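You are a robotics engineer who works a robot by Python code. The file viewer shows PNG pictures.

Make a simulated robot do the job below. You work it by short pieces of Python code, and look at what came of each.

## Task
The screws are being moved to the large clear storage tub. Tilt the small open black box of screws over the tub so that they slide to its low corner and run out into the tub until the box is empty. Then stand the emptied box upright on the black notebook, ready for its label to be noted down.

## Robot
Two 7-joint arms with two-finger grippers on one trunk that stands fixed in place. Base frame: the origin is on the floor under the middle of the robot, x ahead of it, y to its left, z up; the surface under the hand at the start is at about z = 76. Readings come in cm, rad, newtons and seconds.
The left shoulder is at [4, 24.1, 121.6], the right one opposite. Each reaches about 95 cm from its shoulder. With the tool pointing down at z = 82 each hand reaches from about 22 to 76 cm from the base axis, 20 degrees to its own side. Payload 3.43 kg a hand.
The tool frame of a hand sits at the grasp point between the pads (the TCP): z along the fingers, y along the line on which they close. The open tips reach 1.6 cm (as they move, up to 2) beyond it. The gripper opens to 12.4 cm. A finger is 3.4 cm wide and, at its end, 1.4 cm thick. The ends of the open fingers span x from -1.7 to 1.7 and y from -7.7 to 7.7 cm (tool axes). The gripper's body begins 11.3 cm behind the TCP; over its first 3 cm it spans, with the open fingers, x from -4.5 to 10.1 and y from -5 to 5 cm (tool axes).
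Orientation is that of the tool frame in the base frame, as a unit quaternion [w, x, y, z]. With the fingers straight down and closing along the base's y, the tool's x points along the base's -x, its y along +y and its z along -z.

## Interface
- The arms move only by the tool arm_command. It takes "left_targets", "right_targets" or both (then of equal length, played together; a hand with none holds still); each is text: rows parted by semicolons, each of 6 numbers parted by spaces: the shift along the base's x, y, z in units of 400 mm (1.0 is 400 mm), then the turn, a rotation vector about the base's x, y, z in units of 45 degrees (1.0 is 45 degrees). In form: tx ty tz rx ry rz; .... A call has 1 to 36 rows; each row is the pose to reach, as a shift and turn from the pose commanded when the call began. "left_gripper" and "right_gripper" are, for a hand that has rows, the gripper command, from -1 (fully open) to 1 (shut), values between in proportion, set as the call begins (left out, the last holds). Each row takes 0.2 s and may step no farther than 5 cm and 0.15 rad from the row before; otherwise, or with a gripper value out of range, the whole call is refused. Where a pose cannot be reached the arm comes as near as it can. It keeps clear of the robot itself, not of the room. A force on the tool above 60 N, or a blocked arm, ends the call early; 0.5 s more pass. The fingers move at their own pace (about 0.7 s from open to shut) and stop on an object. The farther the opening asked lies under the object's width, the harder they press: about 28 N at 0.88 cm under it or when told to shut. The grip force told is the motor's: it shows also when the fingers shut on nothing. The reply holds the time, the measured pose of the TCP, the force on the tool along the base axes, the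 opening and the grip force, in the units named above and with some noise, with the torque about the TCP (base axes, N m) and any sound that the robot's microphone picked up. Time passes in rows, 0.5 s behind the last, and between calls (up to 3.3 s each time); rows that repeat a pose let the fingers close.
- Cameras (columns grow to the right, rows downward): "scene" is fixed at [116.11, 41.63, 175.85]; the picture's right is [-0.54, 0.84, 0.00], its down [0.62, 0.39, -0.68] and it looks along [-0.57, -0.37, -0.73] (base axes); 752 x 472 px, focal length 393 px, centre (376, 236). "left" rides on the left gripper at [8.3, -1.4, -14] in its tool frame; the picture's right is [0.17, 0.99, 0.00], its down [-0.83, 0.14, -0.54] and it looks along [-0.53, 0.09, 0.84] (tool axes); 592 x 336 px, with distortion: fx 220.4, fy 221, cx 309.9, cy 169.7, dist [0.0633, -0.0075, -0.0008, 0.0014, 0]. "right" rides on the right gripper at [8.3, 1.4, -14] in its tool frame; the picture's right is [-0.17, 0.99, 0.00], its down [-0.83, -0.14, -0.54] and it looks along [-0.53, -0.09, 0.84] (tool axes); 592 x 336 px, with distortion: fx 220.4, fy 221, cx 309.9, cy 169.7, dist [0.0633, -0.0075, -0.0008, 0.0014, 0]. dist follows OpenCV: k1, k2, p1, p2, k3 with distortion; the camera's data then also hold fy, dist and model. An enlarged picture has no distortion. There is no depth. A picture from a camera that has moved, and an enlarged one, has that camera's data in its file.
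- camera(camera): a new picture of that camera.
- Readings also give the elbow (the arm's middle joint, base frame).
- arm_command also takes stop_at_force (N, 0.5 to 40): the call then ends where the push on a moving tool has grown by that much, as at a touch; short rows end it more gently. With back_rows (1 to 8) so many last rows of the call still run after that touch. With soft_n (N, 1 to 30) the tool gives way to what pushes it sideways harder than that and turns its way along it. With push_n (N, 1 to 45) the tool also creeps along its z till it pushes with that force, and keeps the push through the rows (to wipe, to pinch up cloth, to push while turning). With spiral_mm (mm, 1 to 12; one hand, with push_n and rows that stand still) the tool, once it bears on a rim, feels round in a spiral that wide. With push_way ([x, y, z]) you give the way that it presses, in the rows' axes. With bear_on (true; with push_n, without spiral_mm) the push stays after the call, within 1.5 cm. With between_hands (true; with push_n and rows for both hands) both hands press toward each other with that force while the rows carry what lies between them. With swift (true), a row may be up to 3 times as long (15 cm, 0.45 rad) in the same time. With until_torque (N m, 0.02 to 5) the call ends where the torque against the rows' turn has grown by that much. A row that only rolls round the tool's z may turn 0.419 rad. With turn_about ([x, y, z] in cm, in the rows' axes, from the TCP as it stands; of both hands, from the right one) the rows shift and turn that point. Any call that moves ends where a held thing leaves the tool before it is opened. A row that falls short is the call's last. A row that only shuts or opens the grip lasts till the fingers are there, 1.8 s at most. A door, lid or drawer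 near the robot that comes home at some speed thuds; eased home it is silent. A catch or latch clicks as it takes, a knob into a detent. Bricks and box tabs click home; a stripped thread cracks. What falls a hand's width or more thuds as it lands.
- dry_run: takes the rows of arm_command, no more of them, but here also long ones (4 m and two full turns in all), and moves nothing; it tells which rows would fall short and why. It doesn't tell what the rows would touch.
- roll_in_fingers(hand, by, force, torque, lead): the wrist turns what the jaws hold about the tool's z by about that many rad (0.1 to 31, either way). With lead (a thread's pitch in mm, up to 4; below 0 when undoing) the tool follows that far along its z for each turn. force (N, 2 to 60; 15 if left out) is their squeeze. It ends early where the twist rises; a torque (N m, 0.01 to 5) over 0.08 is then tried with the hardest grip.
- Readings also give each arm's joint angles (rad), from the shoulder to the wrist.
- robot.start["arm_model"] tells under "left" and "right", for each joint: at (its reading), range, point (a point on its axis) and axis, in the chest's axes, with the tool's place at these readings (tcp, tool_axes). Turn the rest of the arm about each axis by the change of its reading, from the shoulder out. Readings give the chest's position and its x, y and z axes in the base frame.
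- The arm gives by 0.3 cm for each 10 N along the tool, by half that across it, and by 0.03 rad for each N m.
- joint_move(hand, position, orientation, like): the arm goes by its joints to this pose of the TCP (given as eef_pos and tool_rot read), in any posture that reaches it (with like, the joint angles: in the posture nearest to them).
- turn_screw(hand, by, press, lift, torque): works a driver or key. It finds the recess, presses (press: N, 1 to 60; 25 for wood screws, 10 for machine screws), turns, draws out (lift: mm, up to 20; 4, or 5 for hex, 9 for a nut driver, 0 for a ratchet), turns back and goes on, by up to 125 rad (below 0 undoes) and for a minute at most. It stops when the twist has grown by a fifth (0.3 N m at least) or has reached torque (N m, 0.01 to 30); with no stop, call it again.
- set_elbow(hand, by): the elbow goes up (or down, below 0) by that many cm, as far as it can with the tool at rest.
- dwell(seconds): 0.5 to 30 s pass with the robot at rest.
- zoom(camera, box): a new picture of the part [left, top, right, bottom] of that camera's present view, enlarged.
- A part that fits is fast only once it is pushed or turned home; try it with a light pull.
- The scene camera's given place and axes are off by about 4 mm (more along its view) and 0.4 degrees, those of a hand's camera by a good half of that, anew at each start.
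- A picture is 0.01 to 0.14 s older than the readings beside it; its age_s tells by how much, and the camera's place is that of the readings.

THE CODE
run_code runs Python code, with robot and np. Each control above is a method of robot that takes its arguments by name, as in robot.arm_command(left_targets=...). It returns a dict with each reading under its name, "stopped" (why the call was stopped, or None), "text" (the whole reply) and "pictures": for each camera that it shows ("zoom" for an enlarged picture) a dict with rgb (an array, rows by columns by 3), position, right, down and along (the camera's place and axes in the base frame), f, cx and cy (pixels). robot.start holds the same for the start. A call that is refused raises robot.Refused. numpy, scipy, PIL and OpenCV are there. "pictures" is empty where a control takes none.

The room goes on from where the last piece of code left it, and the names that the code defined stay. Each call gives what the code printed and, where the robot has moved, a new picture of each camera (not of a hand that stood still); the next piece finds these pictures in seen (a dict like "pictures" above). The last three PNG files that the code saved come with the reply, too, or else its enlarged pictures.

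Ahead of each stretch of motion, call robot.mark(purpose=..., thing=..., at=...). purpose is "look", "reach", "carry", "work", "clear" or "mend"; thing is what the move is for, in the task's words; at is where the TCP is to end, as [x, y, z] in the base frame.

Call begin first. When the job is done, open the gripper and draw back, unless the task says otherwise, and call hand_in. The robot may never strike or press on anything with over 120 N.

Request:
begin()

```text
The code runs in /workdir/runs/start0.
time_s: 0.0
left_eef_pos: [31.6, 12.55, 133.66]
left_tool_rot: [0.0, 0.059, 0.998, 0.0]
left_contact_force: [0.0, 0.1, -0.2]
left_wrist_torque: [-0.05, 0.01, 0.0]
left_grip_width: 12.39
left_finger_force: 0.1
left_joint angles: [2.281, 0.595, -1.297, 1.843, -1.813, 2.595, -2.806]
left_elbow: [27.61, 42.14, 143.04]
right_eef_pos: [29.03, -17.71, 134.43]
right_tool_rot: [0.001, 0.059, 0.998, 0.001]
right_contact_force: [-0.3, 0.0, -0.7]
right_wrist_torque: [-0.01, 0.01, 0.03]
right_grip_width: 12.39
right_finger_force: 0.1
right_joint angles: [2.48, 0.756, -1.478, 1.915, -1.658, 2.534, -2.653]
right_elbow: [21.39, -47.14, 144.23]
chest position: [0.03, -0.06, 121.64]
chest axes: [[1.0, 0.0, 0.0], [0.0, 1.0, 0.0], [0.0, 0.0, 1.0]]
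at 0 s; pictures: scene, right, left
```

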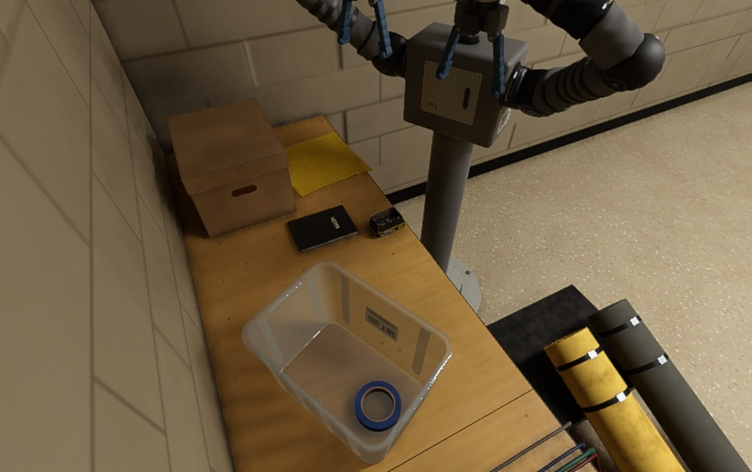

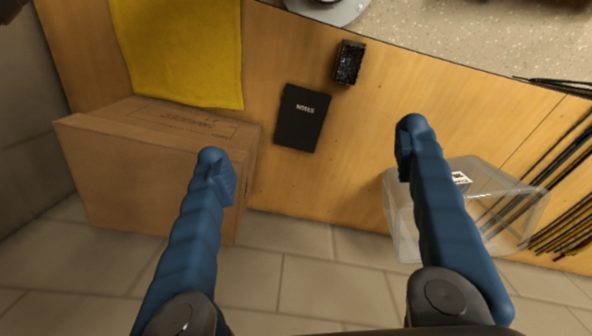

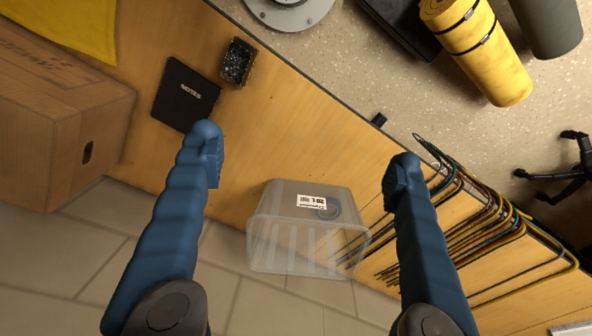

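```python
import numpy as np, cv2
from PIL import Image
print(robot.start.keys())
for k,v in robot.start['pictures'].items():
    print(k,{a:b for a,b in v.items() if a!='rgb'})
print(robot.start['arm_model'])
z1=robot.zoom(camera='scene',box=[280,185,420,270])
z2=robot.zoom(camera='scene',box=[230,250,470,472])
z3=robot.zoom(camera='right',box=[300,20,400,100])
z4=robot.zoom(camera='left',box=[190,20,290,100])
```

```text
dict_keys(['stopped', 'text', 'time_s', 'left_eef_pos', 'left_tool_rot', 'left_contact_force', 'left_wrist_torque', 'left_grip_width', 'left_finger_force', 'left_joint angles', 'left_elbow', 'right_eef_pos', 'right_tool_rot', 'right_contact_force', 'right_wrist_torque', 'right_grip_width', 'right_finger_force', 'right_joint angles', 'right_elbow', 'chest position', 'chest axes', 'pictures', 'arm_model'])
scene {'position': array([116.11,  41.63, 175.85]), 'right': array([-0.5375,  0.8433,  0.    ]), 'down': array([ 0.6178,  0.3937, -0.6807]), 'along': array([-0.574 , -0.3658, -0.7326]), 'f': 393.3, 'cx': 376.0, 'cy': 236.0, 'age_s': 0.033}
right {'position': array([ 20.82, -15.44, 148.43]), 'right': array([0.2809, 0.9598, 0.0014]), 'down': array([ 0.808 , -0.2373,  0.5392]), 'along': array([ 0.5178, -0.1503, -0.8421]), 'f': 220.4, 'cx': 309.9, 'cy': 169.7, 'fy': 221.0, 'dist': array([ 0.0633, -0.0075, -0.0008,  0.0014,  0.    ]), 'model': 'radial', 'age_s': 0.023}
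left {'position': array([ 23.36,  12.09, 147.64]), 'right': array([-0.0512,  0.9987, -0.0017]), 'down': array([0.8415, 0.044 , 0.5385]), 'along': array([ 0.5378,  0.0261, -0.8427]), 'f': 220.4, 'cx': 309.9, 'cy': 169.7, 'fy': 221.0, 'dist': array([ 0.0633, -0.0075, -0.0008,  0.0014,  0.    ]), 'model': 'radial', 'age_s': 0.034}
{'left': {'at': [2.28167, 0.59463, -1.29643, 1.84359, -1.8141, 2.59513, -2.80579], 'range': [[-1.15192, 2.96706], [-0.40143, 2.56563], [-2.56563, 2.56563], [0.03491, 2.51327], [-2.86234, 2.86234], [-2.86234, 2.86234], [-3.00197, 3.00197]], 'point': [[4.0, 16.83, 0.0], [4.0, 24.12, 0.0], [10.9, 30.28, 5.94], [27.71, 42.15, 21.54], [30.38, 33.39, 27.8], [31.6, 12.6, 36.64], [31.6, 12.6, 31.14]], 'axis': [[0.0, -1.0, 0.0], [-0.6525, 0.0, 0.7578], [-0.6277, -0.5603, -0.5405], [0.7431, -0.2244, -0.6304], [-0.0543, 0.9188, -0.391], [0.3783, 0.7793, 0.4996], [0.0004, 0.0006, 1.0]], 'slides': [False, False, False, False, False, False, False], 'tcp': [31.59, 12.58, 12.14], 'tool_axes': [[-0.9933, 0.1158, 0.0003], [0.1158, 0.9933, -0.0006], [-0.0004, -0.0006, -1.0]]}, 'right': {'at': [2.47941, 0.7552, -1.47829, 1.91428, -1.65894, 2.53335, -2.6536], 'range': [[-1.15192, 2.96706], [-0.40143, 2.56563], [-2.56563, 2.56563], [0.03491, 2.51327], [-2.86234, 2.86234], [-2.86234, 2.86234], [-3.00197, 3.00197]], 'point': [[4.0, -16.84, 0.0], [4.0, -24.13, 0.0], [8.92, -31.66, 6.31], [21.48, -46.97, 22.89], [25.03, -38.49, 29.11], [29.01, -17.83, 37.41], [29.01, -17.82, 31.91]], 'axis': [[0.0, -1.0, 0.0], [0.7886, 0.0, -0.6149], [0.4477, -0.6855, 0.5742], [-0.8242, -0.0673, 0.5623], [0.1758, 0.9135, 0.3669], [-0.3137, 0.8081, -0.4985], [-0.0002, 0.002, -1.0]], 'slides': [False, False, False, False, False, False, False], 'tcp': [29.01, -17.78, 12.91], 'tool_axes': [[-0.9931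, 0.1172, 0.0004], [0.1172, 0.9931, 0.0019], [-0.0002, 0.002, -1.0]]}}
at 0 s; pictures: 003_zoom.png, 004_zoom.png, 005_zoom.png
```

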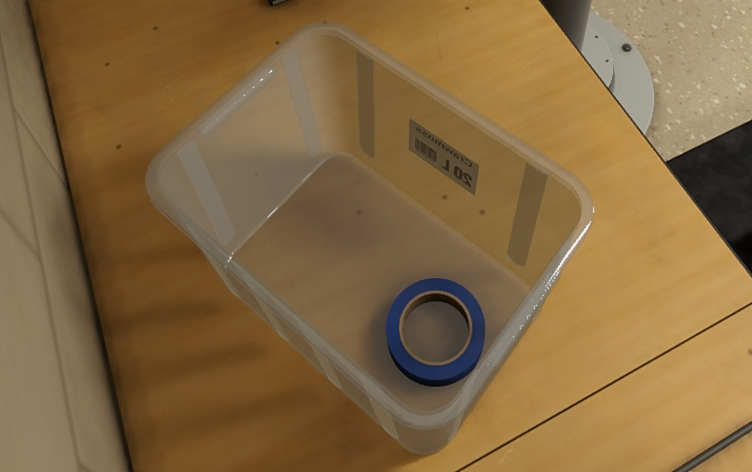

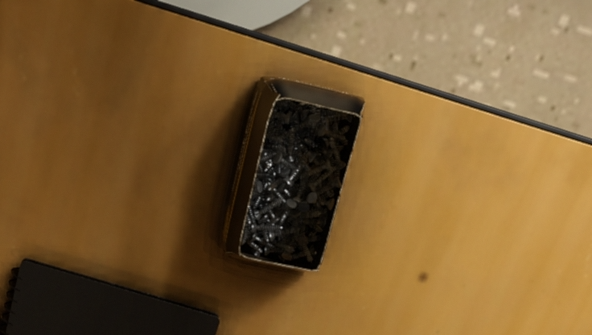

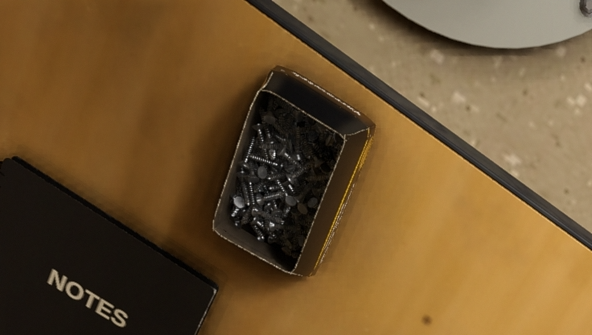

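```python
def cd(z):
    p=z['pictures']['zoom'] if 'pictures' in z else z
    return p
for z in (z1,z2,z3,z4):
    print({a:b for a,b in cd(z).items() if a!='rgb'})
z5=robot.zoom(camera='scene',box=[355,198,419,243])
z6=robot.zoom(camera='scene',box=[275,195,375,260])
z7=robot.zoom(camera='right',box=[255,70,355,160])
```

```text
{'position': array([116.11,  41.63, 175.85]), 'right': array([-0.5375,  0.8433,  0.    ]), 'down': array([ 0.6178,  0.3937, -0.6807]), 'along': array([-0.574 , -0.3658, -0.7326]), 'f': 2112.5, 'cx': 515.7, 'cy': 281.7, 'age_s': 0.033}
{'position': array([116.11,  41.63, 175.85]), 'right': array([-0.5375,  0.8433,  0.    ]), 'down': array([ 0.6178,  0.3937, -0.6807]), 'along': array([-0.574 , -0.3658, -0.7326]), 'f': 836.2, 'cx': 431.3, 'cy': -29.8, 'age_s': 0.033}
{'position': array([ 20.82, -15.44, 148.43]), 'right': array([0.2809, 0.9598, 0.0014]), 'down': array([ 0.808 , -0.2373,  0.5392]), 'along': array([ 0.5178, -0.1503, -0.8421]), 'f': 957.8, 'cx': 125.1, 'cy': 631.4, 'age_s': 0.023}
{'position': array([ 23.36,  12.09, 147.64]), 'right': array([-0.0512,  0.9987, -0.0017]), 'down': array([0.8415, 0.044 , 0.5385]), 'along': array([ 0.5378,  0.0261, -0.8427]), 'f': 954.8, 'cx': 592.5, 'cy': 629.1, 'age_s': 0.034}
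at 0 s; pictures: 006_zoom.png, 007_zoom.png, 008_zoom.png
```

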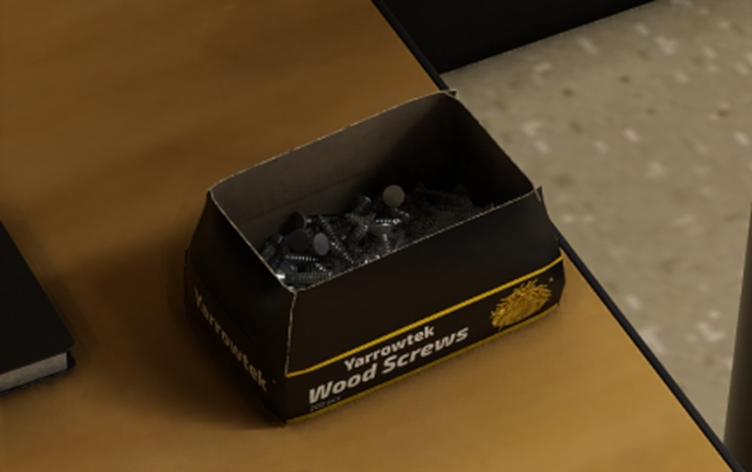

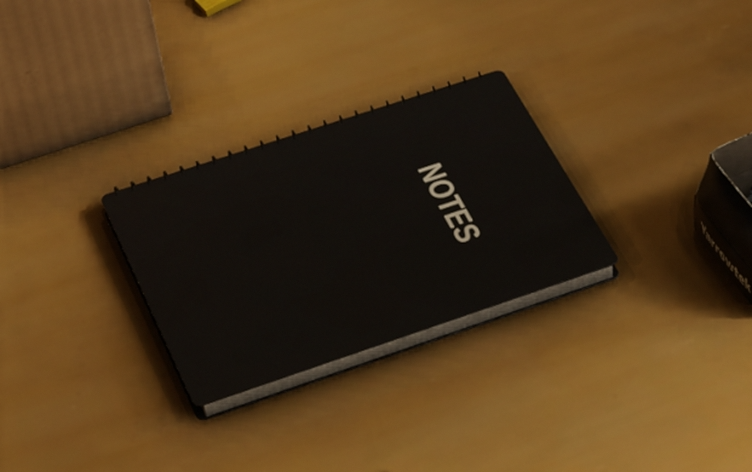

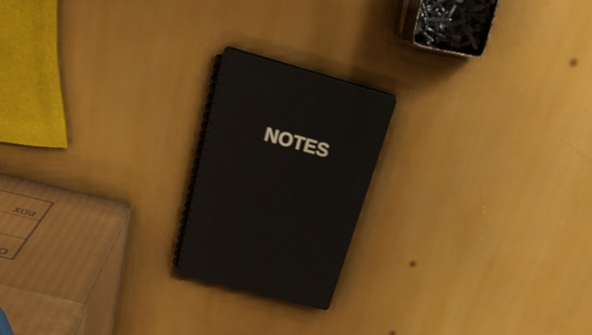

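```python
def ray(p,u,v):
    if 'dist' in p and p.get('dist') is not None:
        K=np.array([[p['f'],0,p['cx']],[0,p.get('fy',p['f']),p['cy']],[0,0,1]])
        x,y=cv2.undistortPoints(np.array([[[u,v]]],float),K,np.array(p['dist'],float))[0,0]
    else:
        x=(u-p['cx'])/p['f'];y=(v-p['cy'])/p['f']
    d=x*np.array(p['right'])+y*np.array(p['down'])+np.array(p['along'])
    return np.array(p['position'],float),d/np.linalg.norm(d)
def onz(p,u,v,z):
    o,d=ray(p,u,v);return o+d*(z-o[2])/d[2]
def tri(*obs):
    A=np.zeros((3,3));b=np.zeros(3);rs=[]
    for p,u,v in obs:
        o,d=ray(p,u,v);M=np.eye(3)-np.outer(d,d);A+=M;b+=M@o;rs.append((o,M))
    x=np.linalg.solve(A,b)
    return x.round(2),[round(float(np.linalg.norm(M@(x-o))),2) for o,M in rs]
def proj(p,X):
    X=np.array(X,float)-p['position'];x=X@p['right']/(X@p['along']);y=X@p['down']/(X@p['along'])
    if p.get('dist') is not None:
        k1,k2,p1,p2,k3=p['dist'];r2=x*x+y*y;s=1+k1*r2+k2*r2*r2
        x,y=x*s+2*p1*x*y+p2*(r2+2*x*x),y*s+p1*(r2+2*y*y)+2*p2*x*y
    return np.array([p['cx']+p['f']*x,p['cy']+p.get('fy',p['f'])*y])
z8=robot.zoom(camera='right',box=[320,35,380,90])
z9=robot.zoom(camera='left',box=[210,33,270,90])
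def big(z,name,s=2,g=0.55):
    a=cd(z)['rgb'].astype(float)/255
    a=(a**g*255).astype(np.uint8)
    Image.fromarray(a).resize((a.shape[1]*s,a.shape[0]*s),Image.BICUBIC).save(name)
big(z5,'a.png');big(z8,'b.png');big(z9,'c.png')
```

```text
at 0 s; pictures: a.png, b.png, c.png
```

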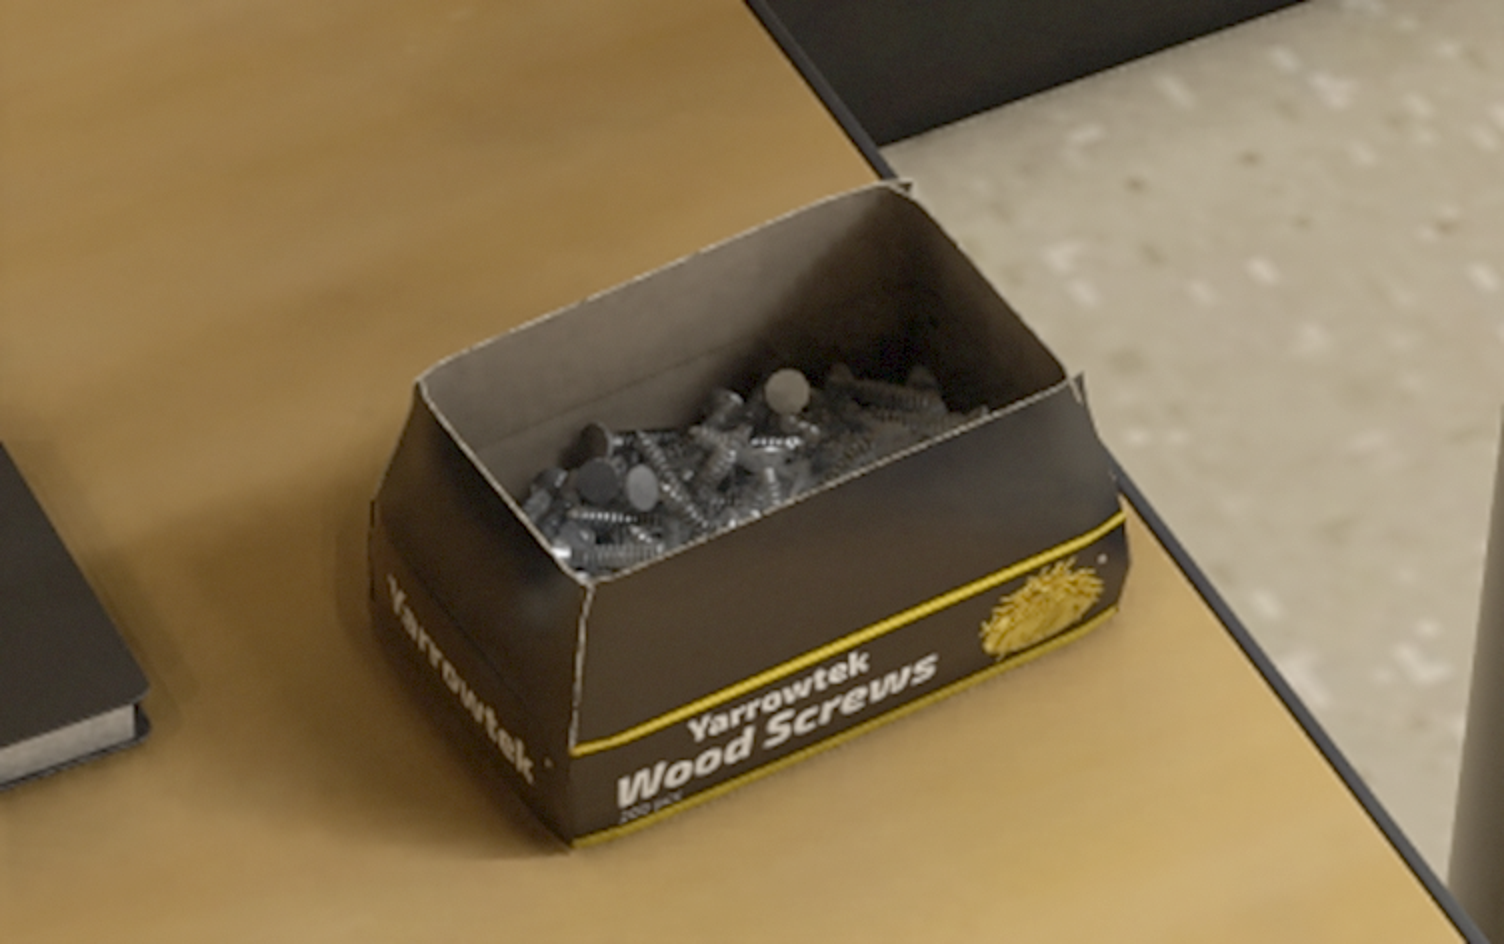

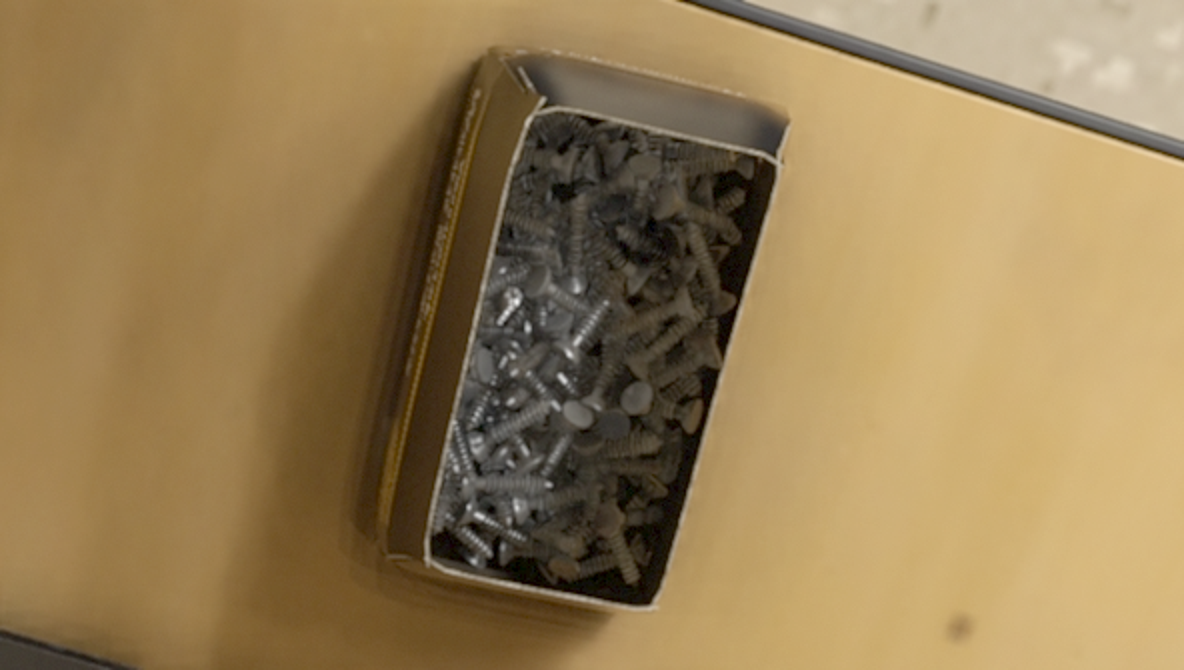

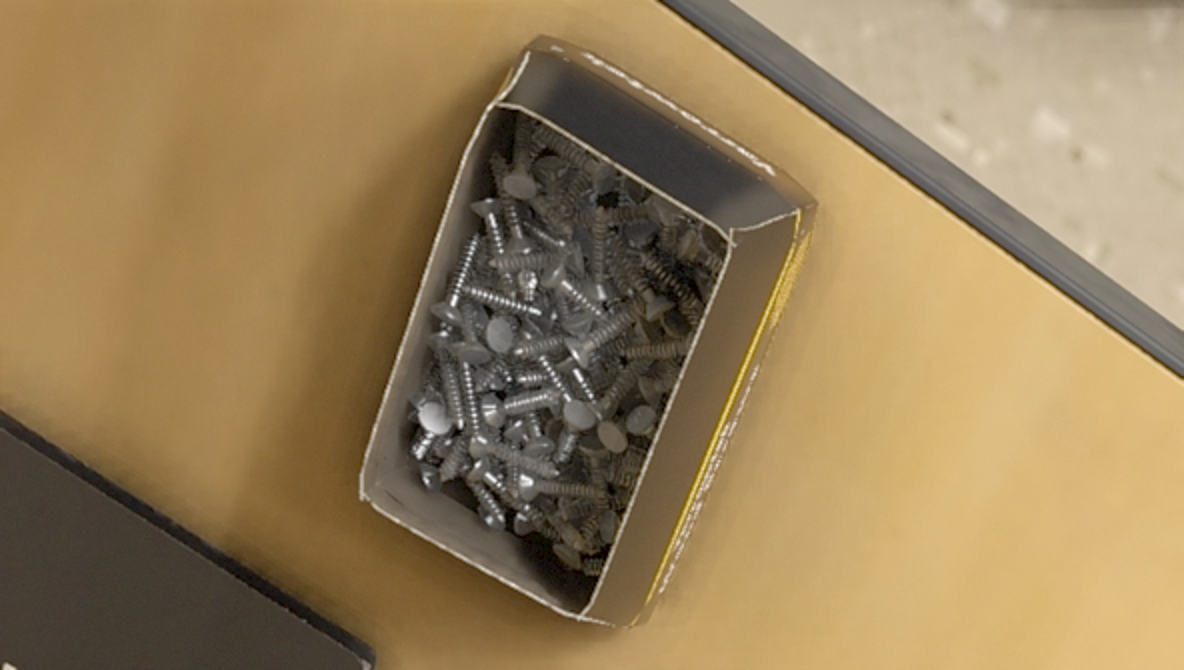

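```python
S,Rr,L=cd(z5),cd(z8),cd(z9)
def h(p,u,v): return (p,u/2,v/2)
print('A',tri(h(S,588,585),h(Rr,655,605),h(L,582,617)))
print('B',tri(h(S,420,380),h(Rr,428,562),h(L,362,497)))
print('C',tri(h(S,900,187),h(Rr,540,108),h(L,495,103)))
print('D',tri(h(S,1072,382),h(Rr,780,162),h(L,732,240)))
print('yl far',tri(h(S,572,752),h(L,648,598)))
print('yl near',tri(h(S,1125,515),h(L,800,212)))
print('bot near',tri(h(S,1117,612),h(L,818,205)))
print('spot',tri(h(Rr,960,628),(cd(z4),427,320)))
for z in (75.5,76,76.5):
  print(z,[onz(S,u/2,v/2,z).round(2) for u,v in [(572,850),(1117,614),(372,612)]])
N1,N2=cd(z6),cd(z7)
print('nb',tri((N1,505,70),(N2,226,46)),tri((N1,618,262),(N2,396,95)),tri((N1,200,405),(N2,329,309)),tri((N1,102,196),(N2,177,273)))
za=robot.zoom(camera='left',box=[235,165,385,290])
zb=robot.zoom(camera='right',box=[370,140,570,280])
big(z2,'a.png',2,0.8);big(za,'b.png',2,0.8);big(zb,'c.png',2,0.8)
```

```text
A (array([38.15, -6.96, 82.01]), [0.15, 0.25, 0.32])
B (array([ 35.75, -11.71,  82.08]), [0.15, 0.24, 0.3])
C (array([27.62, -7.51, 82.12]), [0.21, 0.26, 0.36])
D (array([30.02, -2.8 , 81.98]), [0.17, 0.24, 0.31])
yl far (array([38.72, -6.55, 78.71]), [0.16, 0.16])
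yl near (array([29.9 , -1.7 , 79.46]), [0.17, 0.17])
bot near (array([29.94, -1.71, 77.21]), [0.19, 0.19])
spot (array([42.24,  0.85, 76.62]), [0.27, 0.27])
75.5 [array([38.04, -7.13, 75.5 ]), array([28.48, -2.24, 75.5 ]), array([ 35.23, -12.91,  75.5 ])]
76 [array([38.43, -6.89, 76.  ]), array([28.92, -2.02, 76.  ]), array([ 35.63, -12.64,  76.  ])]
76.5 [array([38.82, -6.64, 76.5 ]), array([29.35, -1.8 , 76.5 ]), array([ 36.04, -12.37,  76.5 ])]
nb (array([ 32.45, -26.18,  77.65]), [0.01, 0.01]) (array([ 40.2 , -13.93,  77.3 ]), [0.05, 0.05]) (array([ 58.02, -24.77,  77.54]), [0.03, 0.03]) (array([ 50.27, -37.41,  77.61]), [0.02, 0.02])
at 0 s; pictures: a.png, b.png, c.png
```

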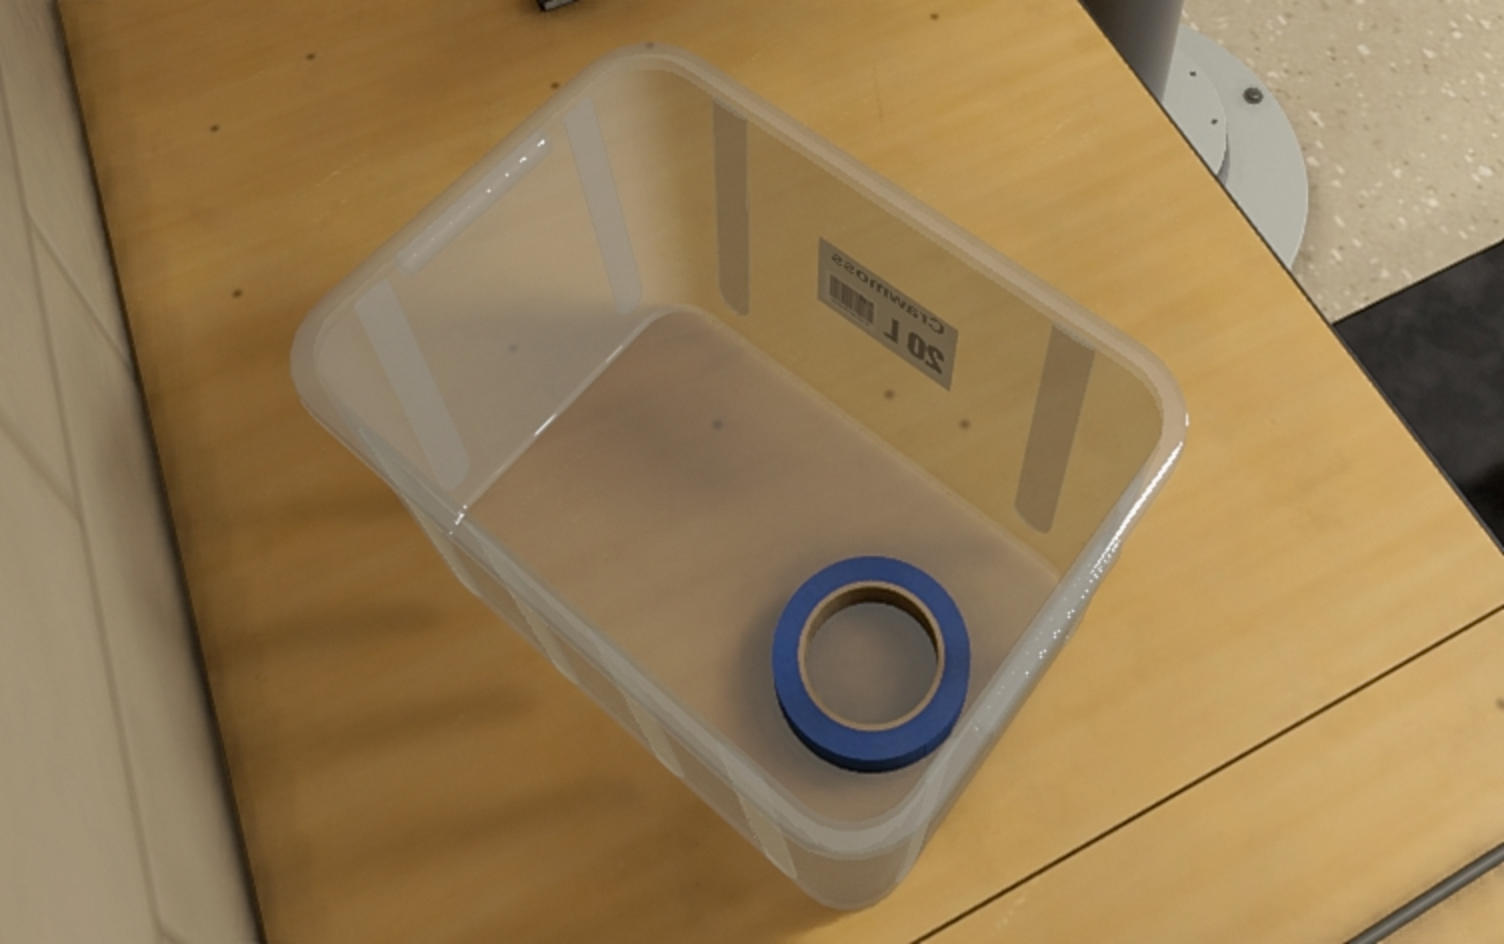

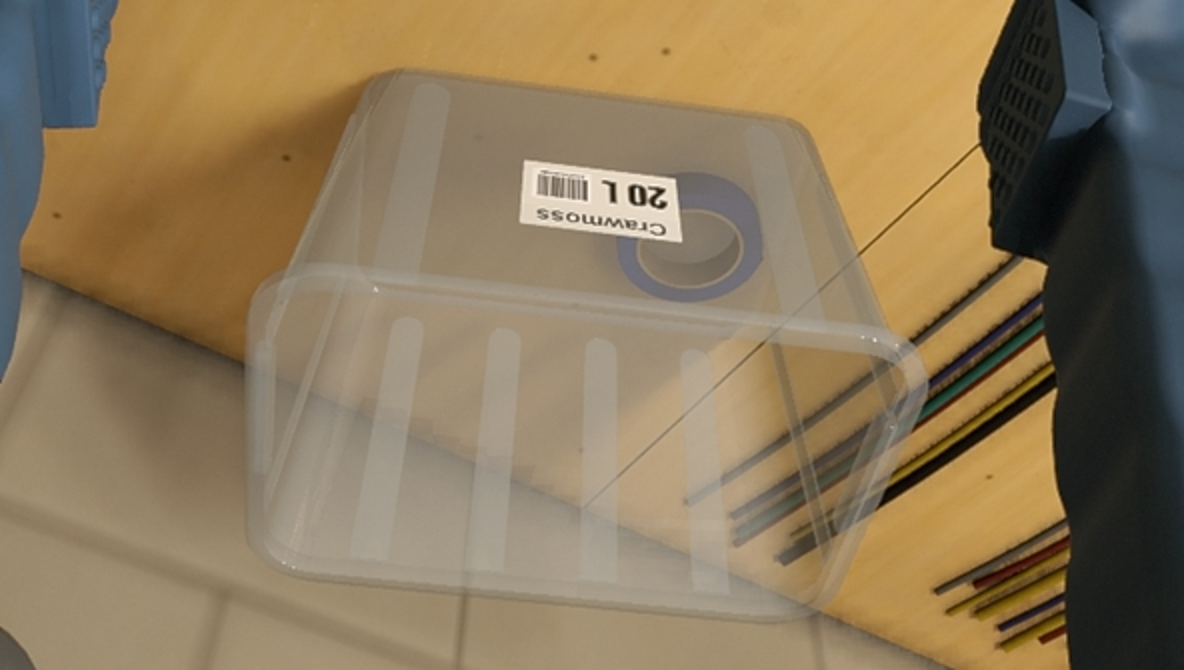

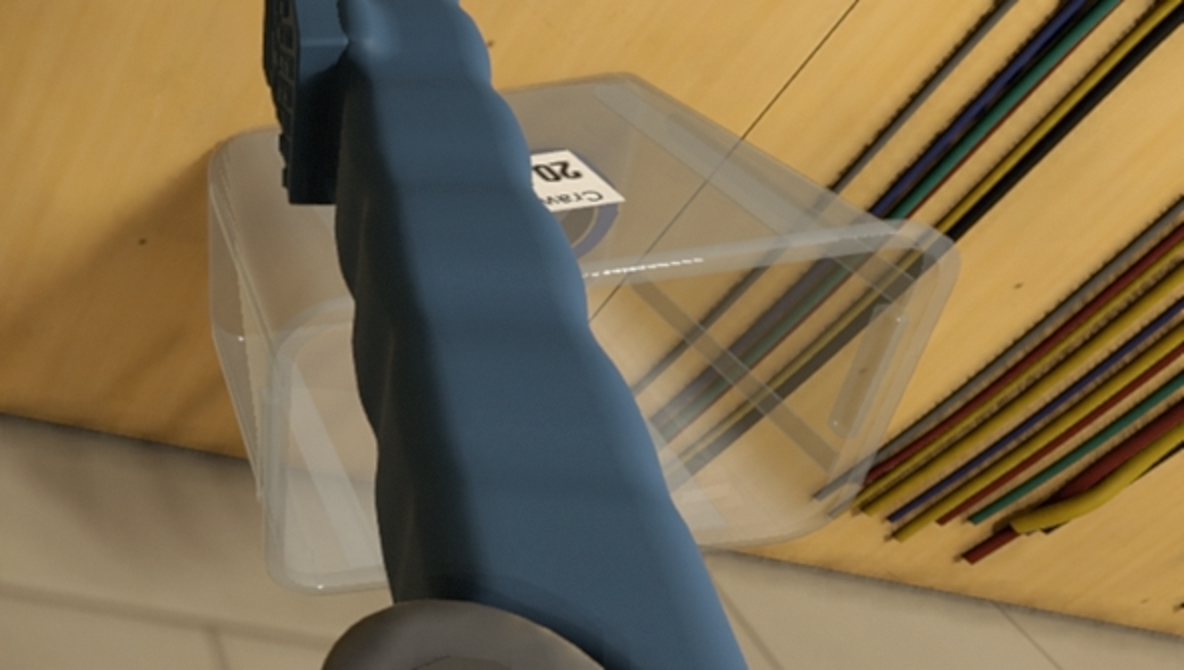

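```python
T1,T2,T3=cd(z2),cd(za),cd(zb)
print('label',tri(h(T1,819,238),h(T2,520,223)),tri(h(T1,958,327),h(T2,683,242)),tri(h(T1,951,390),h(T2,677,177)),tri(h(T1,818,299),h(T2,524,160)))
print('spots',tri(h(T1,889,394),h(T2,593,57)),tri(h(T1,964,424),h(T2,665,51)))
print('corner',tri(h(T1,645,43),h(T2,268,278),h(T3,288,322)),tri(h(T1,1183,390),h(T2,912,345),h(T3,948,232)),tri(h(T1,292,365),h(T2,262,562),h(T3,278,582)))
for z in (98,100,102):
    print(z)
    print(' s',[onz(T1,u/2,v/2,z).round(1)[:2].tolist() for u,v in [(645,43),(900,170),(1183,390),(1030,680),(850,850),(560,640),(292,365),(450,205)]])
    print(' l',[onz(T2,u/2,v/2,z).round(1)[:2].tolist() for u,v in [(268,278),(600,292),(912,345),(880,505),(815,612),(540,602),(262,562),(247,420)]])
print('tape',onz(T1,871/2,655/2,79))
print('floor',[onz(T1,u/2,v/2,76.8).round(1) for u,v in [(680,305),(1060,580),(850,905),(450,530)]])
sc=robot.start['pictures']['scene']
print('carton',[onz(sc,u,v,76.5).round(1) for u,v in [(210,237),(297,210)]])
print('table back',[onz(sc,u,v,76.5).round(1) for u,v in [(185,250),(235,470)]],'front',[onz(sc,u,v,76.5).round(1) for u,v in [(325,116),(530,388)]])
```

```text
label (array([72.46, 10.48, 93.  ]), [0.31, 0.31]) (array([73.29, 20.34, 93.24]), [0.25, 0.25]) (array([73.67, 20.4 , 86.67]), [0.26, 0.26]) (array([72.77, 10.43, 86.62]), [0.33, 0.33])
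spots (array([71.27, 14.77, 76.62]), [0.27, 0.27]) (array([70.49, 19.89, 76.61]), [0.31, 0.31])
corner (array([ 70.44,  -2.84, 100.05]), [0.25, 0.42, 0.24]) (array([ 73.87,  33.21, 100.14]), [0.28, 0.56, 0.32]) (array([96.41, -5.42, 99.74]), [0.44, 0.67, 0.27])
98
 s [[69.2, -3.7], [68.9, 14.0], [72.7, 33.3], [89.4, 33.6], [99.6, 30.5], [99.4, 14.6], [96.0, -6.0], [84.3, -5.8]]
 l [[73.0, -3.8], [73.1, 15.0], [76.4, 33.6], [91.4, 34.5], [103.7, 32.0], [103.6, 12.4], [99.9, -6.7], [85.2, -6.3]]
100
 s [[70.4, -2.6], [70.1, 14.7], [73.8, 33.5], [90.1, 33.8], [100.0, 30.8], [99.8, 15.3], [96.5, -4.7], [85.1, -4.5]]
 l [[71.0, -3.2], [71.1, 14.9], [74.3, 32.8], [88.7, 33.6], [100.5, 31.2], [100.3, 12.4], [96.8, -6.0], [82.7, -5.5]]
102
 s [[71.7, -1.4], [71.3, 15.4], [74.9, 33.7], [90.8, 34.0], [100.4, 31.0], [100.3, 16.0], [97.0, -3.5], [85.9, -3.3]]
 l [[69.0, -2.5], [69.1, 14.8], [72.1, 31.9], [86.0, 32.7], [97.3, 30.4], [97.1, 12.4], [93.7, -5.2], [80.2, -4.8]]
tape [86.51721972 23.33415434 79.        ]
floor [array([73.3, -0.2, 76.8]), array([76.1, 30.1, 76.8]), array([97.3, 28.9, 76.8]), array([93.3, -2.7, 76.8])]
carton [array([ 69.4, -55.9,  76.5]), array([ 42.9, -39.5,  76.5])]
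table back [array([ 77.9, -58.3,  76.5]), array([114.9,   3.7,  76.5])] front [array([-15. , -71. ,  76.5]), array([61.7, 53.3, 76.5])]
at 0 s; pictures: none, as the robot has not moved
```

```python
from scipy.spatial.transform import Rotation as Rot, Slerp
from scipy.optimize import least_squares
def q2R(q): return Rot.from_quat([q[1],q[2],q[3],q[0]]).as_matrix()
def R2q(R):
    q=Rot.from_matrix(R).as_quat();return [q[3],q[0],q[1],q[2]]
def rv(v): return Rot.from_rotvec(v).as_matrix()
AM=robot.start['arm_model']['left'];CH=np.array([0.03,-0.06,121.64])
def fk(q):
    R=np.eye(3);t=np.zeros(3);pts=[]
    for i in range(7):
        p=np.array(AM['point'][i]);a=np.array(AM['axis'][i]);a=a/np.linalg.norm(a)
        pts.append(R@p+t+CH)
        Ri=rv(a*(q[i]-AM['at'][i]));t=t+R@(p-Ri@p);R=R@Ri
    return R@np.array(AM['tcp'])+t+CH,R@np.array(AM['tool_axes']).T,pts
lo,hi=np.array(AM['range']).T
def ik(P,R,q0,w=0.3):
    def f(q):
        p,r,_=fk(q);return np.r_[p-P,30*Rot.from_matrix(r@R.T).as_rotvec(),w*(q-q0)]
    s=least_squares(f,np.clip(q0,lo+.021,hi-.021),bounds=(lo+.02,hi-.02));return s.x,np.linalg.norm(s.fun[:6])
def toolR(head,p):
    hd,p=np.radians([head,p]);a=np.array([np.cos(hd),np.sin(hd),0]);c=np.array([0,0,1.])
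    z=a*np.cos(p)-c*np.sin(p);x=a*np.sin(p)+c*np.cos(p);return np.c_[x,np.cross(z,x),z]
def rows(poses,P0,R0):
    return '; '.join(' '.join('%.5f'%v for v in np.r_[(P-P0)/40,Rot.from_matrix(R@R0.T).as_rotvec()/(np.pi/4)]) for P,R in poses)
def steps(poses,P0,R0):
    ps=[(P0,R0)]+list(poses)
    return max(np.linalg.norm(b[0]-a[0]) for a,b in zip(ps,ps[1:])),max(Rot.from_matrix(b[1]@a[1].T).magnitude() for a,b in zip(ps,ps[1:]))
P0=np.array(robot.start['left_eef_pos']);R0=q2R(robot.start['left_tool_rot']);Q0=np.array(robot.start['left_joint angles'])
BC=np.array([32.9,-7.25,76.5]);HD=-27.2
av=np.array([np.cos(np.radians(HD)),np.sin(np.radians(HD)),0]);bv=np.array([-av[1],av[0],0])
def approach(p,n=26):
    Rg=toolR(HD,p);G=BC-1.0*av+[0,0,3.0]
    pre=G+np.array([0,0,9.])-2*av
    out=[]
    h0=np.degrees(np.arctan2(R0[1,0],R0[0,0]))-360
    for i in range(1,n+1):
        s=i/n
        out.append((P0+(pre-P0)*s+np.array([8,0,0])*np.sin(np.pi*s),toolR(h0+(HD-h0)*s,90+(p-90)*s**3)))
    for s in (.25,.5,.75,1): out.append((pre+(G-pre)*s,Rg))
    return out
for p in (30,35,40,45,50):
    ps=approach(p);q=Q0.copy()
    for P,R in ps: q,e=ik(P,R,q)
    print(p,steps(ps,P0,R0),q.round(2),round(e,2),np.round(fk(q)[2][3]),np.round(fk(q)[2][5]))
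    print(robot.dry_run(left_targets=rows(ps,P0,R0))['text'])
```

```text
30 (np.float64(2.3048861143232218), 0.15802798359330053) [ 1.87 -0.38 -2.34  2.19 -2.84  1.49  2.07] 13.08 [ 36.   8. 129.] [ 20.  -5. 103.]
left hand would fall short: row 22, 23, 24, 25, 26, 27, 28, 29, 30 (row 22: joint 4, 5 at its end (1 is at the shoulder); short by 0.8 cm and 0.052 rad; another posture of the arm reaches the last pose)
35 (np.float64(2.3048861143232218), 0.1510519176095698) [ 1.86 -0.38 -2.36  2.19 -2.84  1.46  2.08] 10.9 [ 36.   8. 129.] [ 20.  -4. 103.]
left hand would fall short: row 23, 24, 25, 26, 27, 28, 29, 30 (row 23: joint 4, 5 at its end (1 is at the shoulder); short by 1.9 cm and 0.122 rad; another posture of the arm reaches the last pose)
40 (np.float64(2.3048861143232218), 0.1443884075261645) [ 1.84 -0.38 -2.37  2.19 -2.84  1.43  2.09] 8.73 [ 37.   8. 128.] [ 20.  -4. 102.]
left hand would fall short: row 24, 25, 26, 27, 28, 29, 30 (row 24: joint 4, 5 at its end (1 is at the shoulder); short by 2.1 cm and 0.14 rad; another posture of the arm reaches the last pose)
45 (np.float64(2.3048861143232218), 0.13808271027608157) [ 1.84 -0.38 -2.39  2.19 -2.84  1.39  2.11] 6.58 [ 37.   8. 128.] [ 20.  -4. 102.]
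left hand would fall short: row 24, 25, 26, 27, 28, 29, 30 (row 24: joint 4, 5 at its end (1 is at the shoulder); short by 0.6 cm and 0.035 rad; another posture of the arm reaches the last pose)
50 (np.float64(2.3048861143232218), 0.1321860423542295) [ 1.83 -0.38 -2.41  2.19 -2.84  1.34  2.13] 4.47 [ 37.   8. 128.] [ 20.  -3. 101.]
left hand would fall short: row 25, 26, 27, 28, 29, 30 (row 25: joint 4, 5 at its end (1 is at the shoulder); short by 0.8 cm and 0.052 rad; another posture of the arm reaches the last pose)
at 0 s; pictures: scene
```

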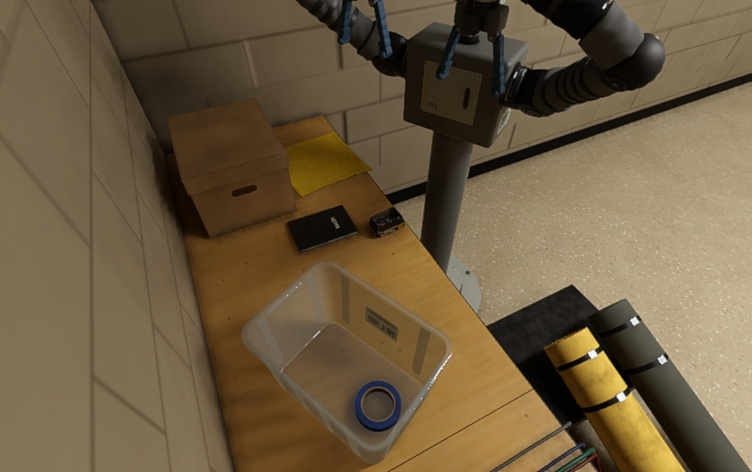

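```python
rng=np.random.default_rng(0)
def swivel(q):
    _,_,pts=fk(q);s,e,w=pts[1],pts[3],pts[5];n=(w-s)/np.linalg.norm(w-s)
    d=np.array([0,0,-1.]);d=d-n*(d@n);d/=np.linalg.norm(d);o=np.cross(n,d)
    return np.degrees(np.arctan2((e-s)@o,(e-s)@d))
def sols(P,R,n=60):
    out=[]
    for i in range(n):
        q,e=ik(P,R,rng.uniform(lo,hi),w=0.01)
        if e<0.05: out.append(q)
    out.sort(key=lambda q:(q[5]>0,swivel(q)))
    return out
def show(qs,step=1):
    for q in qs[::step]:
        print('  sw %4.0f'%swivel(q),q.round(2),'elb',fk(q)[2][3].round(0),'margin %.2f'%min((q-lo).min(),(hi-q).min()))
print('start sw',swivel(Q0))
G=BC-1.0*av+[0,0,3.0]
Rg=toolR(HD,40)
print('grasp cam top');show(sols(G,Rg),2)
def boxR(head,theta,phi):
    hd,th,ph=np.radians([head,theta,phi])
    Rz=rv([0,0,hd]);d=np.array([np.cos(ph),np.sin(ph),0]);ax=np.cross([0,0,1.],d)
    return Rz@rv(ax*th)
Rtb=toolR(0,40)
for phi in (40,-40):
    R=boxR(0,135,phi);Rt=R@Rtb;print(phi,'tool z',Rt[:,2].round(2),'x',Rt[:,0].round(2))
```

```text
start sw 94.50541357524756
grasp cam top
  sw  -60 [-0.77 -0.38 -0.56  2.24 -0.05 -0.94  2.95] elb [-17.   9.  96.] margin 0.02
  sw  -60 [-0.77 -0.38 -0.56  2.24 -0.05 -0.94  2.95] elb [-17.   9.  96.] margin 0.02
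  sw   -5 [-0.19  0.21 -1.03  2.24 -0.1  -1.42 -2.19] elb [-1. 29. 86.] margin 0.28
  sw   19 [ 0.15  0.35 -1.34  2.24  0.04 -1.65 -1.75] elb [10. 34. 87.] margin 0.28
  sw   48 [ 0.62  0.35 -1.77  2.24  0.29 -1.89 -1.2 ] elb [24. 34. 92.] margin 0.28
  sw  124 [ 1.53 -0.3  -2.55  2.24  0.88 -1.96  0.05] elb [ 38.  11. 117.] margin 0.02
  sw  -60 [-0.77 -0.38 -0.56  2.24  2.59  0.94 -0.69] elb [-17.   9.  96.] margin 0.02
  sw   19 [ 0.15  0.35 -1.34  2.24  2.2   1.65  0.4 ] elb [10. 34. 87.] margin 0.28
  sw   57 [ 0.75  0.32 -1.89  2.24  2.25  1.95  0.84] elb [28. 33. 95.] margin 0.28
  sw   73 [ 0.99  0.22 -2.1   2.24  2.33  2.02  1.07] elb [ 33.  29. 100.] margin 0.28
  sw   95 [ 1.25  0.02 -2.33  2.24  2.48  2.05  1.41] elb [ 38.  23. 108.] margin 0.24
40 tool z [-0.35 -0.94  0.04] x [ 0.41 -0.19 -0.89]
-40 tool z [-0.35  0.94  0.04] x [ 0.41  0.19 -0.89]
at 0 s; pictures: none, as the robot has not moved
```

```python
def boxR2(head,theta,phi,p):
    # box tilted by theta toward its direction phi; yawed so that the tool keeps the heading `head`
    R=boxR(0,theta,phi);z=(R@toolR(0,p))[:,2]
    return rv([0,0,np.radians(head)-np.arctan2(z[1],z[0])])@R
def lin(A,B,n):
    s=Slerp([0,1],Rot.from_matrix([A[1],B[1]]))
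    return [(A[0]+(B[0]-A[0])*i/n,s(i/n).as_matrix()) for i in range(1,n+1)]
mid=(lo+hi)/2
def ik2(P,R,q0,k=0.03):
    q,e=ik(P,R,q0+k*(mid-q0)*((2*(q0-mid)/(hi-lo))**2)*3,w=0.1);return q,e
def seq(p,phi,head,q,verbose=True):
    Rg=toolR(HD,p);Rtb=toolR(0,p)
    keys=[('grasp',(G,Rg)),('lift',(G+[6,1,14],Rg)),('near',(np.array([62,8,108.]),toolR(head,p))),('tub',(np.array([79,10,107.]),toolR(head,p)))]
    for th,z in ((30,106),(60,106),(90,106),(120,110),(145,115)):
        keys.append(('t%d'%th,(np.array([79,10,z*1.]),boxR2(head,th,phi,p)@Rtb)))
    keys+= keys[-2:2:-1]
    keys+=[('back',(np.array([60,-5,108.]),toolR(HD,p))),('place',(np.array([44.3,-25,80.5]),toolR(HD-5,p)))]
    worst=0
    for (n0,A),(n1,B) in zip(keys,keys[1:]):
        for P,R in lin(A,B,5):
            q,e=ik2(P,R,q);worst=max(worst,e)
        if verbose: print('  ',n1,q.round(2),'e %.1f'%e,'elb',fk(q)[2][3].round(0))
    return worst
for name,qs in (('neg',[0.62,0.35,-1.77,2.24,0.29,-1.89,-1.2]),('pos',[0.75,0.32,-1.89,2.24,2.25,1.95,0.84])):
    for phi in (40,-40):
        print(name,phi);print(seq(40,phi,-15,np.array(qs)))
```

```text
neg 40
   lift [ 0.65  0.3  -1.34  2.44  0.77 -2.21 -1.35] e 0.0 elb [26. 32. 94.]
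   near [ 1.11  0.55 -0.95  2.06  1.23 -1.88 -1.65] e 0.0 elb [ 34.  41. 109.]
   tub [ 1.26  0.41 -1.02  1.4   1.12 -1.39 -2.16] e 0.0 elb [ 37.  36. 113.]
   t30 [ 1.39  0.25 -0.99  1.05  1.43 -1.69 -1.59] e 0.0 elb [ 40.  31. 117.]
   t60 [ 1.35  0.26 -0.96  1.1   1.38 -1.68 -0.59] e 0.0 elb [ 40.  31. 116.]
   t90 [ 1.12  0.38 -0.87  1.45  0.97 -1.37  0.01] e 0.0 elb [ 36.  36. 108.]
   t120 [ 0.88  0.38 -0.71  1.62  0.42 -0.96  0.29] e 0.0 elb [ 32.  36. 101.]
   t145 [ 0.71  0.23 -0.5   1.59 -0.08 -0.51  0.41] e 0.0 elb [29. 31. 96.]
   t120 [ 0.88  0.38 -0.71  1.62  0.42 -0.96  0.29] e 0.0 elb [ 32.  36. 101.]
   t90 [ 1.12  0.38 -0.87  1.45  0.97 -1.37  0.01] e 0.0 elb [ 36.  36. 108.]
   t60 [ 1.35  0.27 -0.97  1.1   1.38 -1.67 -0.59] e 0.0 elb [ 40.  31. 116.]
   t30 [ 1.4   0.26 -1.02  1.05  1.45 -1.67 -1.59] e 0.0 elb [ 40.  31. 117.]
   tub [ 1.32  0.45 -1.13  1.4   1.15 -1.33 -2.13] e 0.0 elb [ 38.  37. 114.]
   back [ 1.36  0.4  -1.27  1.96  1.22 -1.64 -1.64] e 0.0 elb [ 38.  35. 115.]
   place [ 0.92 -0.08 -1.72  1.63  0.51 -1.51 -1.34] e 0.0 elb [33. 18. 99.]
0.000290212155318882
neg -40
   lift [ 0.65  0.3  -1.34  2.44  0.77 -2.21 -1.35] e 0.0 elb [26. 32. 94.]
   near [ 1.11  0.55 -0.95  2.06  1.23 -1.88 -1.65] e 0.0 elb [ 34.  41. 109.]
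   tub [ 1.26  0.41 -1.02  1.4   1.12 -1.39 -2.16] e 0.0 elb [ 37.  36. 113.]
   t30 [ 1.44  0.28 -1.11  1.05  1.49 -1.62 -2.89] e 0.0 elb [ 40.  32. 118.]
   t60 [ 2.13  0.22 -2.55  1.55  1.17 -0.51 -2.98] e 9.3 elb [ 36.  30. 139.]
   t90 [ 2.07  0.29 -2.55  1.55  0.43 -0.49 -2.98] e 4.7 elb [ 37.  33. 136.]
   t120 [ 2.05  0.31 -2.55  1.62  0.15 -0.87 -2.94] e 0.0 elb [ 37.  34. 136.]
   t145 [ 1.95  0.32 -2.52  1.59 -0.02 -1.31 -2.87] e 0.0 elb [ 38.  34. 132.]
   t120 [ 2.05  0.31 -2.55  1.62  0.15 -0.87 -2.94] e 0.0 elb [ 37.  34. 136.]
   t90 [ 2.07  0.29 -2.55  1.55  0.43 -0.49 -2.98] e 4.7 elb [ 37.  33. 136.]
   t60 [ 2.13  0.22 -2.55  1.55  1.17 -0.51 -2.98] e 9.3 elb [ 36.  30. 139.]
   t30 [ 1.53  0.31 -1.3   1.05  1.6  -1.51 -2.89] e 0.0 elb [ 40.  32. 121.]
   tub [ 1.38  0.47 -1.23  1.4   1.18 -1.27 -2.09] e 0.0 elb [ 38.  38. 116.]
   back [ 1.42  0.41 -1.34  1.96  1.22 -1.58 -1.61] e 0.0 elb [ 39.  36. 117.]
   place [ 0.95 -0.09 -1.75  1.63  0.53 -1.51 -1.31] e 0.0 elb [ 33.  18. 100.]
9.3223499420305
pos 40
   lift [ 0.82  0.32 -1.47  2.44  2.44  2.2   0.41] e 0.0 elb [30. 33. 97.]
   near [ 0.87  0.33 -0.63  2.06  2.84  2.13 -0.13] e 0.0 elb [ 33.  34. 101.]
   tub [ 0.94 -0.02 -0.23  1.4   2.8   1.73 -0.49] e 0.0 elb [ 35.  23. 103.]
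   t30 [ 1.15 -0.24  0.09  1.05  2.35  2.02 -0.19] e 0.0 elb [ 38.  16. 110.]
   t60 [ 1.15 -0.38  0.34  1.1   2.16  1.95  0.69] e 0.0 elb [ 37.  11. 110.]
   t90 [ 0.87 -0.38  0.22  1.45  2.5   1.63  1.37] e 0.0 elb [ 32.  11. 102.]
   t120 [ 0.68 -0.38  0.15  1.63  2.84  1.15  1.81] e 1.4 elb [28. 11. 97.]
   t145 [ 0.63  0.05 -0.32  1.6   2.84  0.53  2.98] e 1.8 elb [28. 25. 94.]
   t120 [ 0.68 -0.38  0.15  1.63  2.84  1.15  1.81] e 1.4 elb [28. 11. 97.]
   t90 [ 0.86 -0.31  0.14  1.45  2.55  1.64  1.44] e 0.0 elb [ 33.  13. 101.]
   t60 [ 1.12 -0.25  0.09  1.1   2.37  2.    0.81] e 0.0 elb [ 37.  15. 109.]
   t30 [ 1.15 -0.22  0.06  1.05  2.39  2.03 -0.17] e 0.0 elb [ 38.  16. 110.]
   tub [ 0.92 -0.27  0.08  1.4   2.53  1.75 -0.77] e 0.0 elb [ 34.  15. 103.]
   back [ 0.61 -0.38 -0.33  1.96  2.27  2.23 -0.89] e 0.0 elb [26. 10. 96.]
   place [ 0.   -0.37 -0.84  1.63  2.34  1.23 -0.09] e 0.0 elb [ 6.  9. 88.]
2.6888351531137222
pos -40
   lift [ 0.82  0.32 -1.47  2.44  2.44  2.2   0.41] e 0.0 elb [30. 33. 97.]
   near [ 0.87  0.33 -0.63  2.06  2.84  2.13 -0.13] e 0.0 elb [ 33.  34. 101.]
   tub [ 0.94 -0.02 -0.23  1.4   2.8   1.73 -0.49] e 0.0 elb [ 35.  23. 103.]
   t30 [ 1.16 -0.09 -0.19  1.05  2.65  2.02 -1.33] e 0.0 elb [ 39.  20. 110.]
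   t60 [ 1.13 -0.08 -0.2   1.1   2.66  1.99 -2.3 ] e 0.0 elb [ 38.  20. 109.]
   t90 [ 0.87 -0.02 -0.23  1.45  2.83  1.62 -2.67] e 0.0 elb [ 34.  23. 100.]
   t120 [ 0.66 -0.21 -0.06  1.63  2.84  1.12 -2.98] e 2.0 elb [29. 16. 95.]
   t145 [ 1.34  0.6  -1.55  1.59  2.32  0.92 -1.08] e 0.0 elb [ 35.  42. 114.]
   t120 [ 2.04  0.33 -2.52  1.62  2.84  0.87 -0.3 ] e 0.0 elb [ 37.  34. 135.]
   t90 [ 2.02  0.34 -2.55  1.33  2.84  0.05  0.5 ] e 7.3 elb [ 37.  35. 134.]
   t60 [ 1.81  0.33 -1.91  1.1   1.88 -1.09  2.36] e 0.0 elb [ 39.  33. 129.]
   t30 [ 2.06  0.11 -2.55  1.03  2.57 -0.77  2.98] e 0.4 elb [ 38.  26. 137.]
   tub [ 2.04  0.3  -2.55  1.21  2.75 -0.21  2.98] e 7.3 elb [ 37.  33. 135.]
   back [ 2.28  0.2  -2.55  1.97  2.84  0.48  2.63] e 9.0 elb [ 33.  30. 143.]
   place [ 0.65 -0.08 -1.46  1.63  2.61  1.51  0.61] e 0.0 elb [26. 18. 93.]
9.232061856572551
at 0 s; pictures: none, as the robot has not moved
```

```python
PIT=42
Rg=toolR(HD,PIT)
PRE=G+np.array([0,0,10.])+1.5*av
qp,e=ik(PRE,Rg,np.array([0.75,0.35,-1.55,2.4,0.6,-2.1,-1.25]),w=0.1);print(PRE,qp.round(2),e,swivel(qp))
for s in np.linspace(0,1,11):
    q=Q0+(qp-Q0)*s;p,R,pts=fk(q)
    t=(p-P0)@(PRE-P0)/np.sum((PRE-P0)**2);d=np.linalg.norm(p-P0-np.clip(t,0,1)*(PRE-P0))
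    print('%.1f'%s,p.round(0),'z',R[:,2].round(2),'wrist',pts[5].round(0),'elb',pts[3].round(0),'off %.0f'%d)
zc=robot.zoom(camera='scene',box=[340,0,600,200])
```

```text
[33.34470819 -7.47854896 89.5       ] [ 0.63  0.25 -1.52  2.41  0.7  -2.26 -1.21] 0.0002954866344177035 43.832996280484494
0.0 [ 32.  13. 134.] z [-0. -0. -1.] wrist [ 32.  13. 158.] elb [ 28.  42. 143.] off 0
0.1 [ 34.   6. 127.] z [-0.07 -0.19 -0.98] wrist [ 36.  10. 151.] elb [ 32.  41. 139.] off 4
0.2 [ 33.  -3. 123.] z [-0.24 -0.44 -0.86] wrist [ 39.   8. 144.] elb [ 35.  40. 135.] off 10
0.3 [ 30. -11. 122.] z [-0.4  -0.69 -0.6 ] wrist [ 40.   6. 137.] elb [ 37.  39. 129.] off 17
0.4 [ 29. -17. 124.] z [-0.43 -0.87 -0.24] wrist [ 39.   5. 130.] elb [ 38.  38. 124.] off 23
0.5 [ 32. -20. 125.] z [-0.25 -0.97  0.08] wrist [ 38.   3. 123.] elb [ 38.  36. 118.] off 26
0.6 [ 37. -22. 123.] z [ 0.09 -0.97  0.22] wrist [ 35.   2. 117.] elb [ 38.  35. 112.] off 27
0.7 [ 41. -20. 115.] z [ 0.43 -0.9   0.11] wrist [ 31.   2. 113.] elb [ 36.  34. 107.] off 24
0.8 [ 42. -17. 105.] z [ 0.64 -0.75 -0.17] wrist [ 27.   1. 109.] elb [ 33.  33. 101.] off 18
0.9 [ 39. -13.  96.] z [ 0.7  -0.55 -0.46] wrist [ 22.   1. 107.] elb [30. 31. 97.] off 9
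1.0 [33. -7. 89.] z [ 0.66 -0.34 -0.67] wrist [ 17.   1. 106.] elb [25. 30. 92.] off 0
at 0 s; pictures: 019_zoom.png
```

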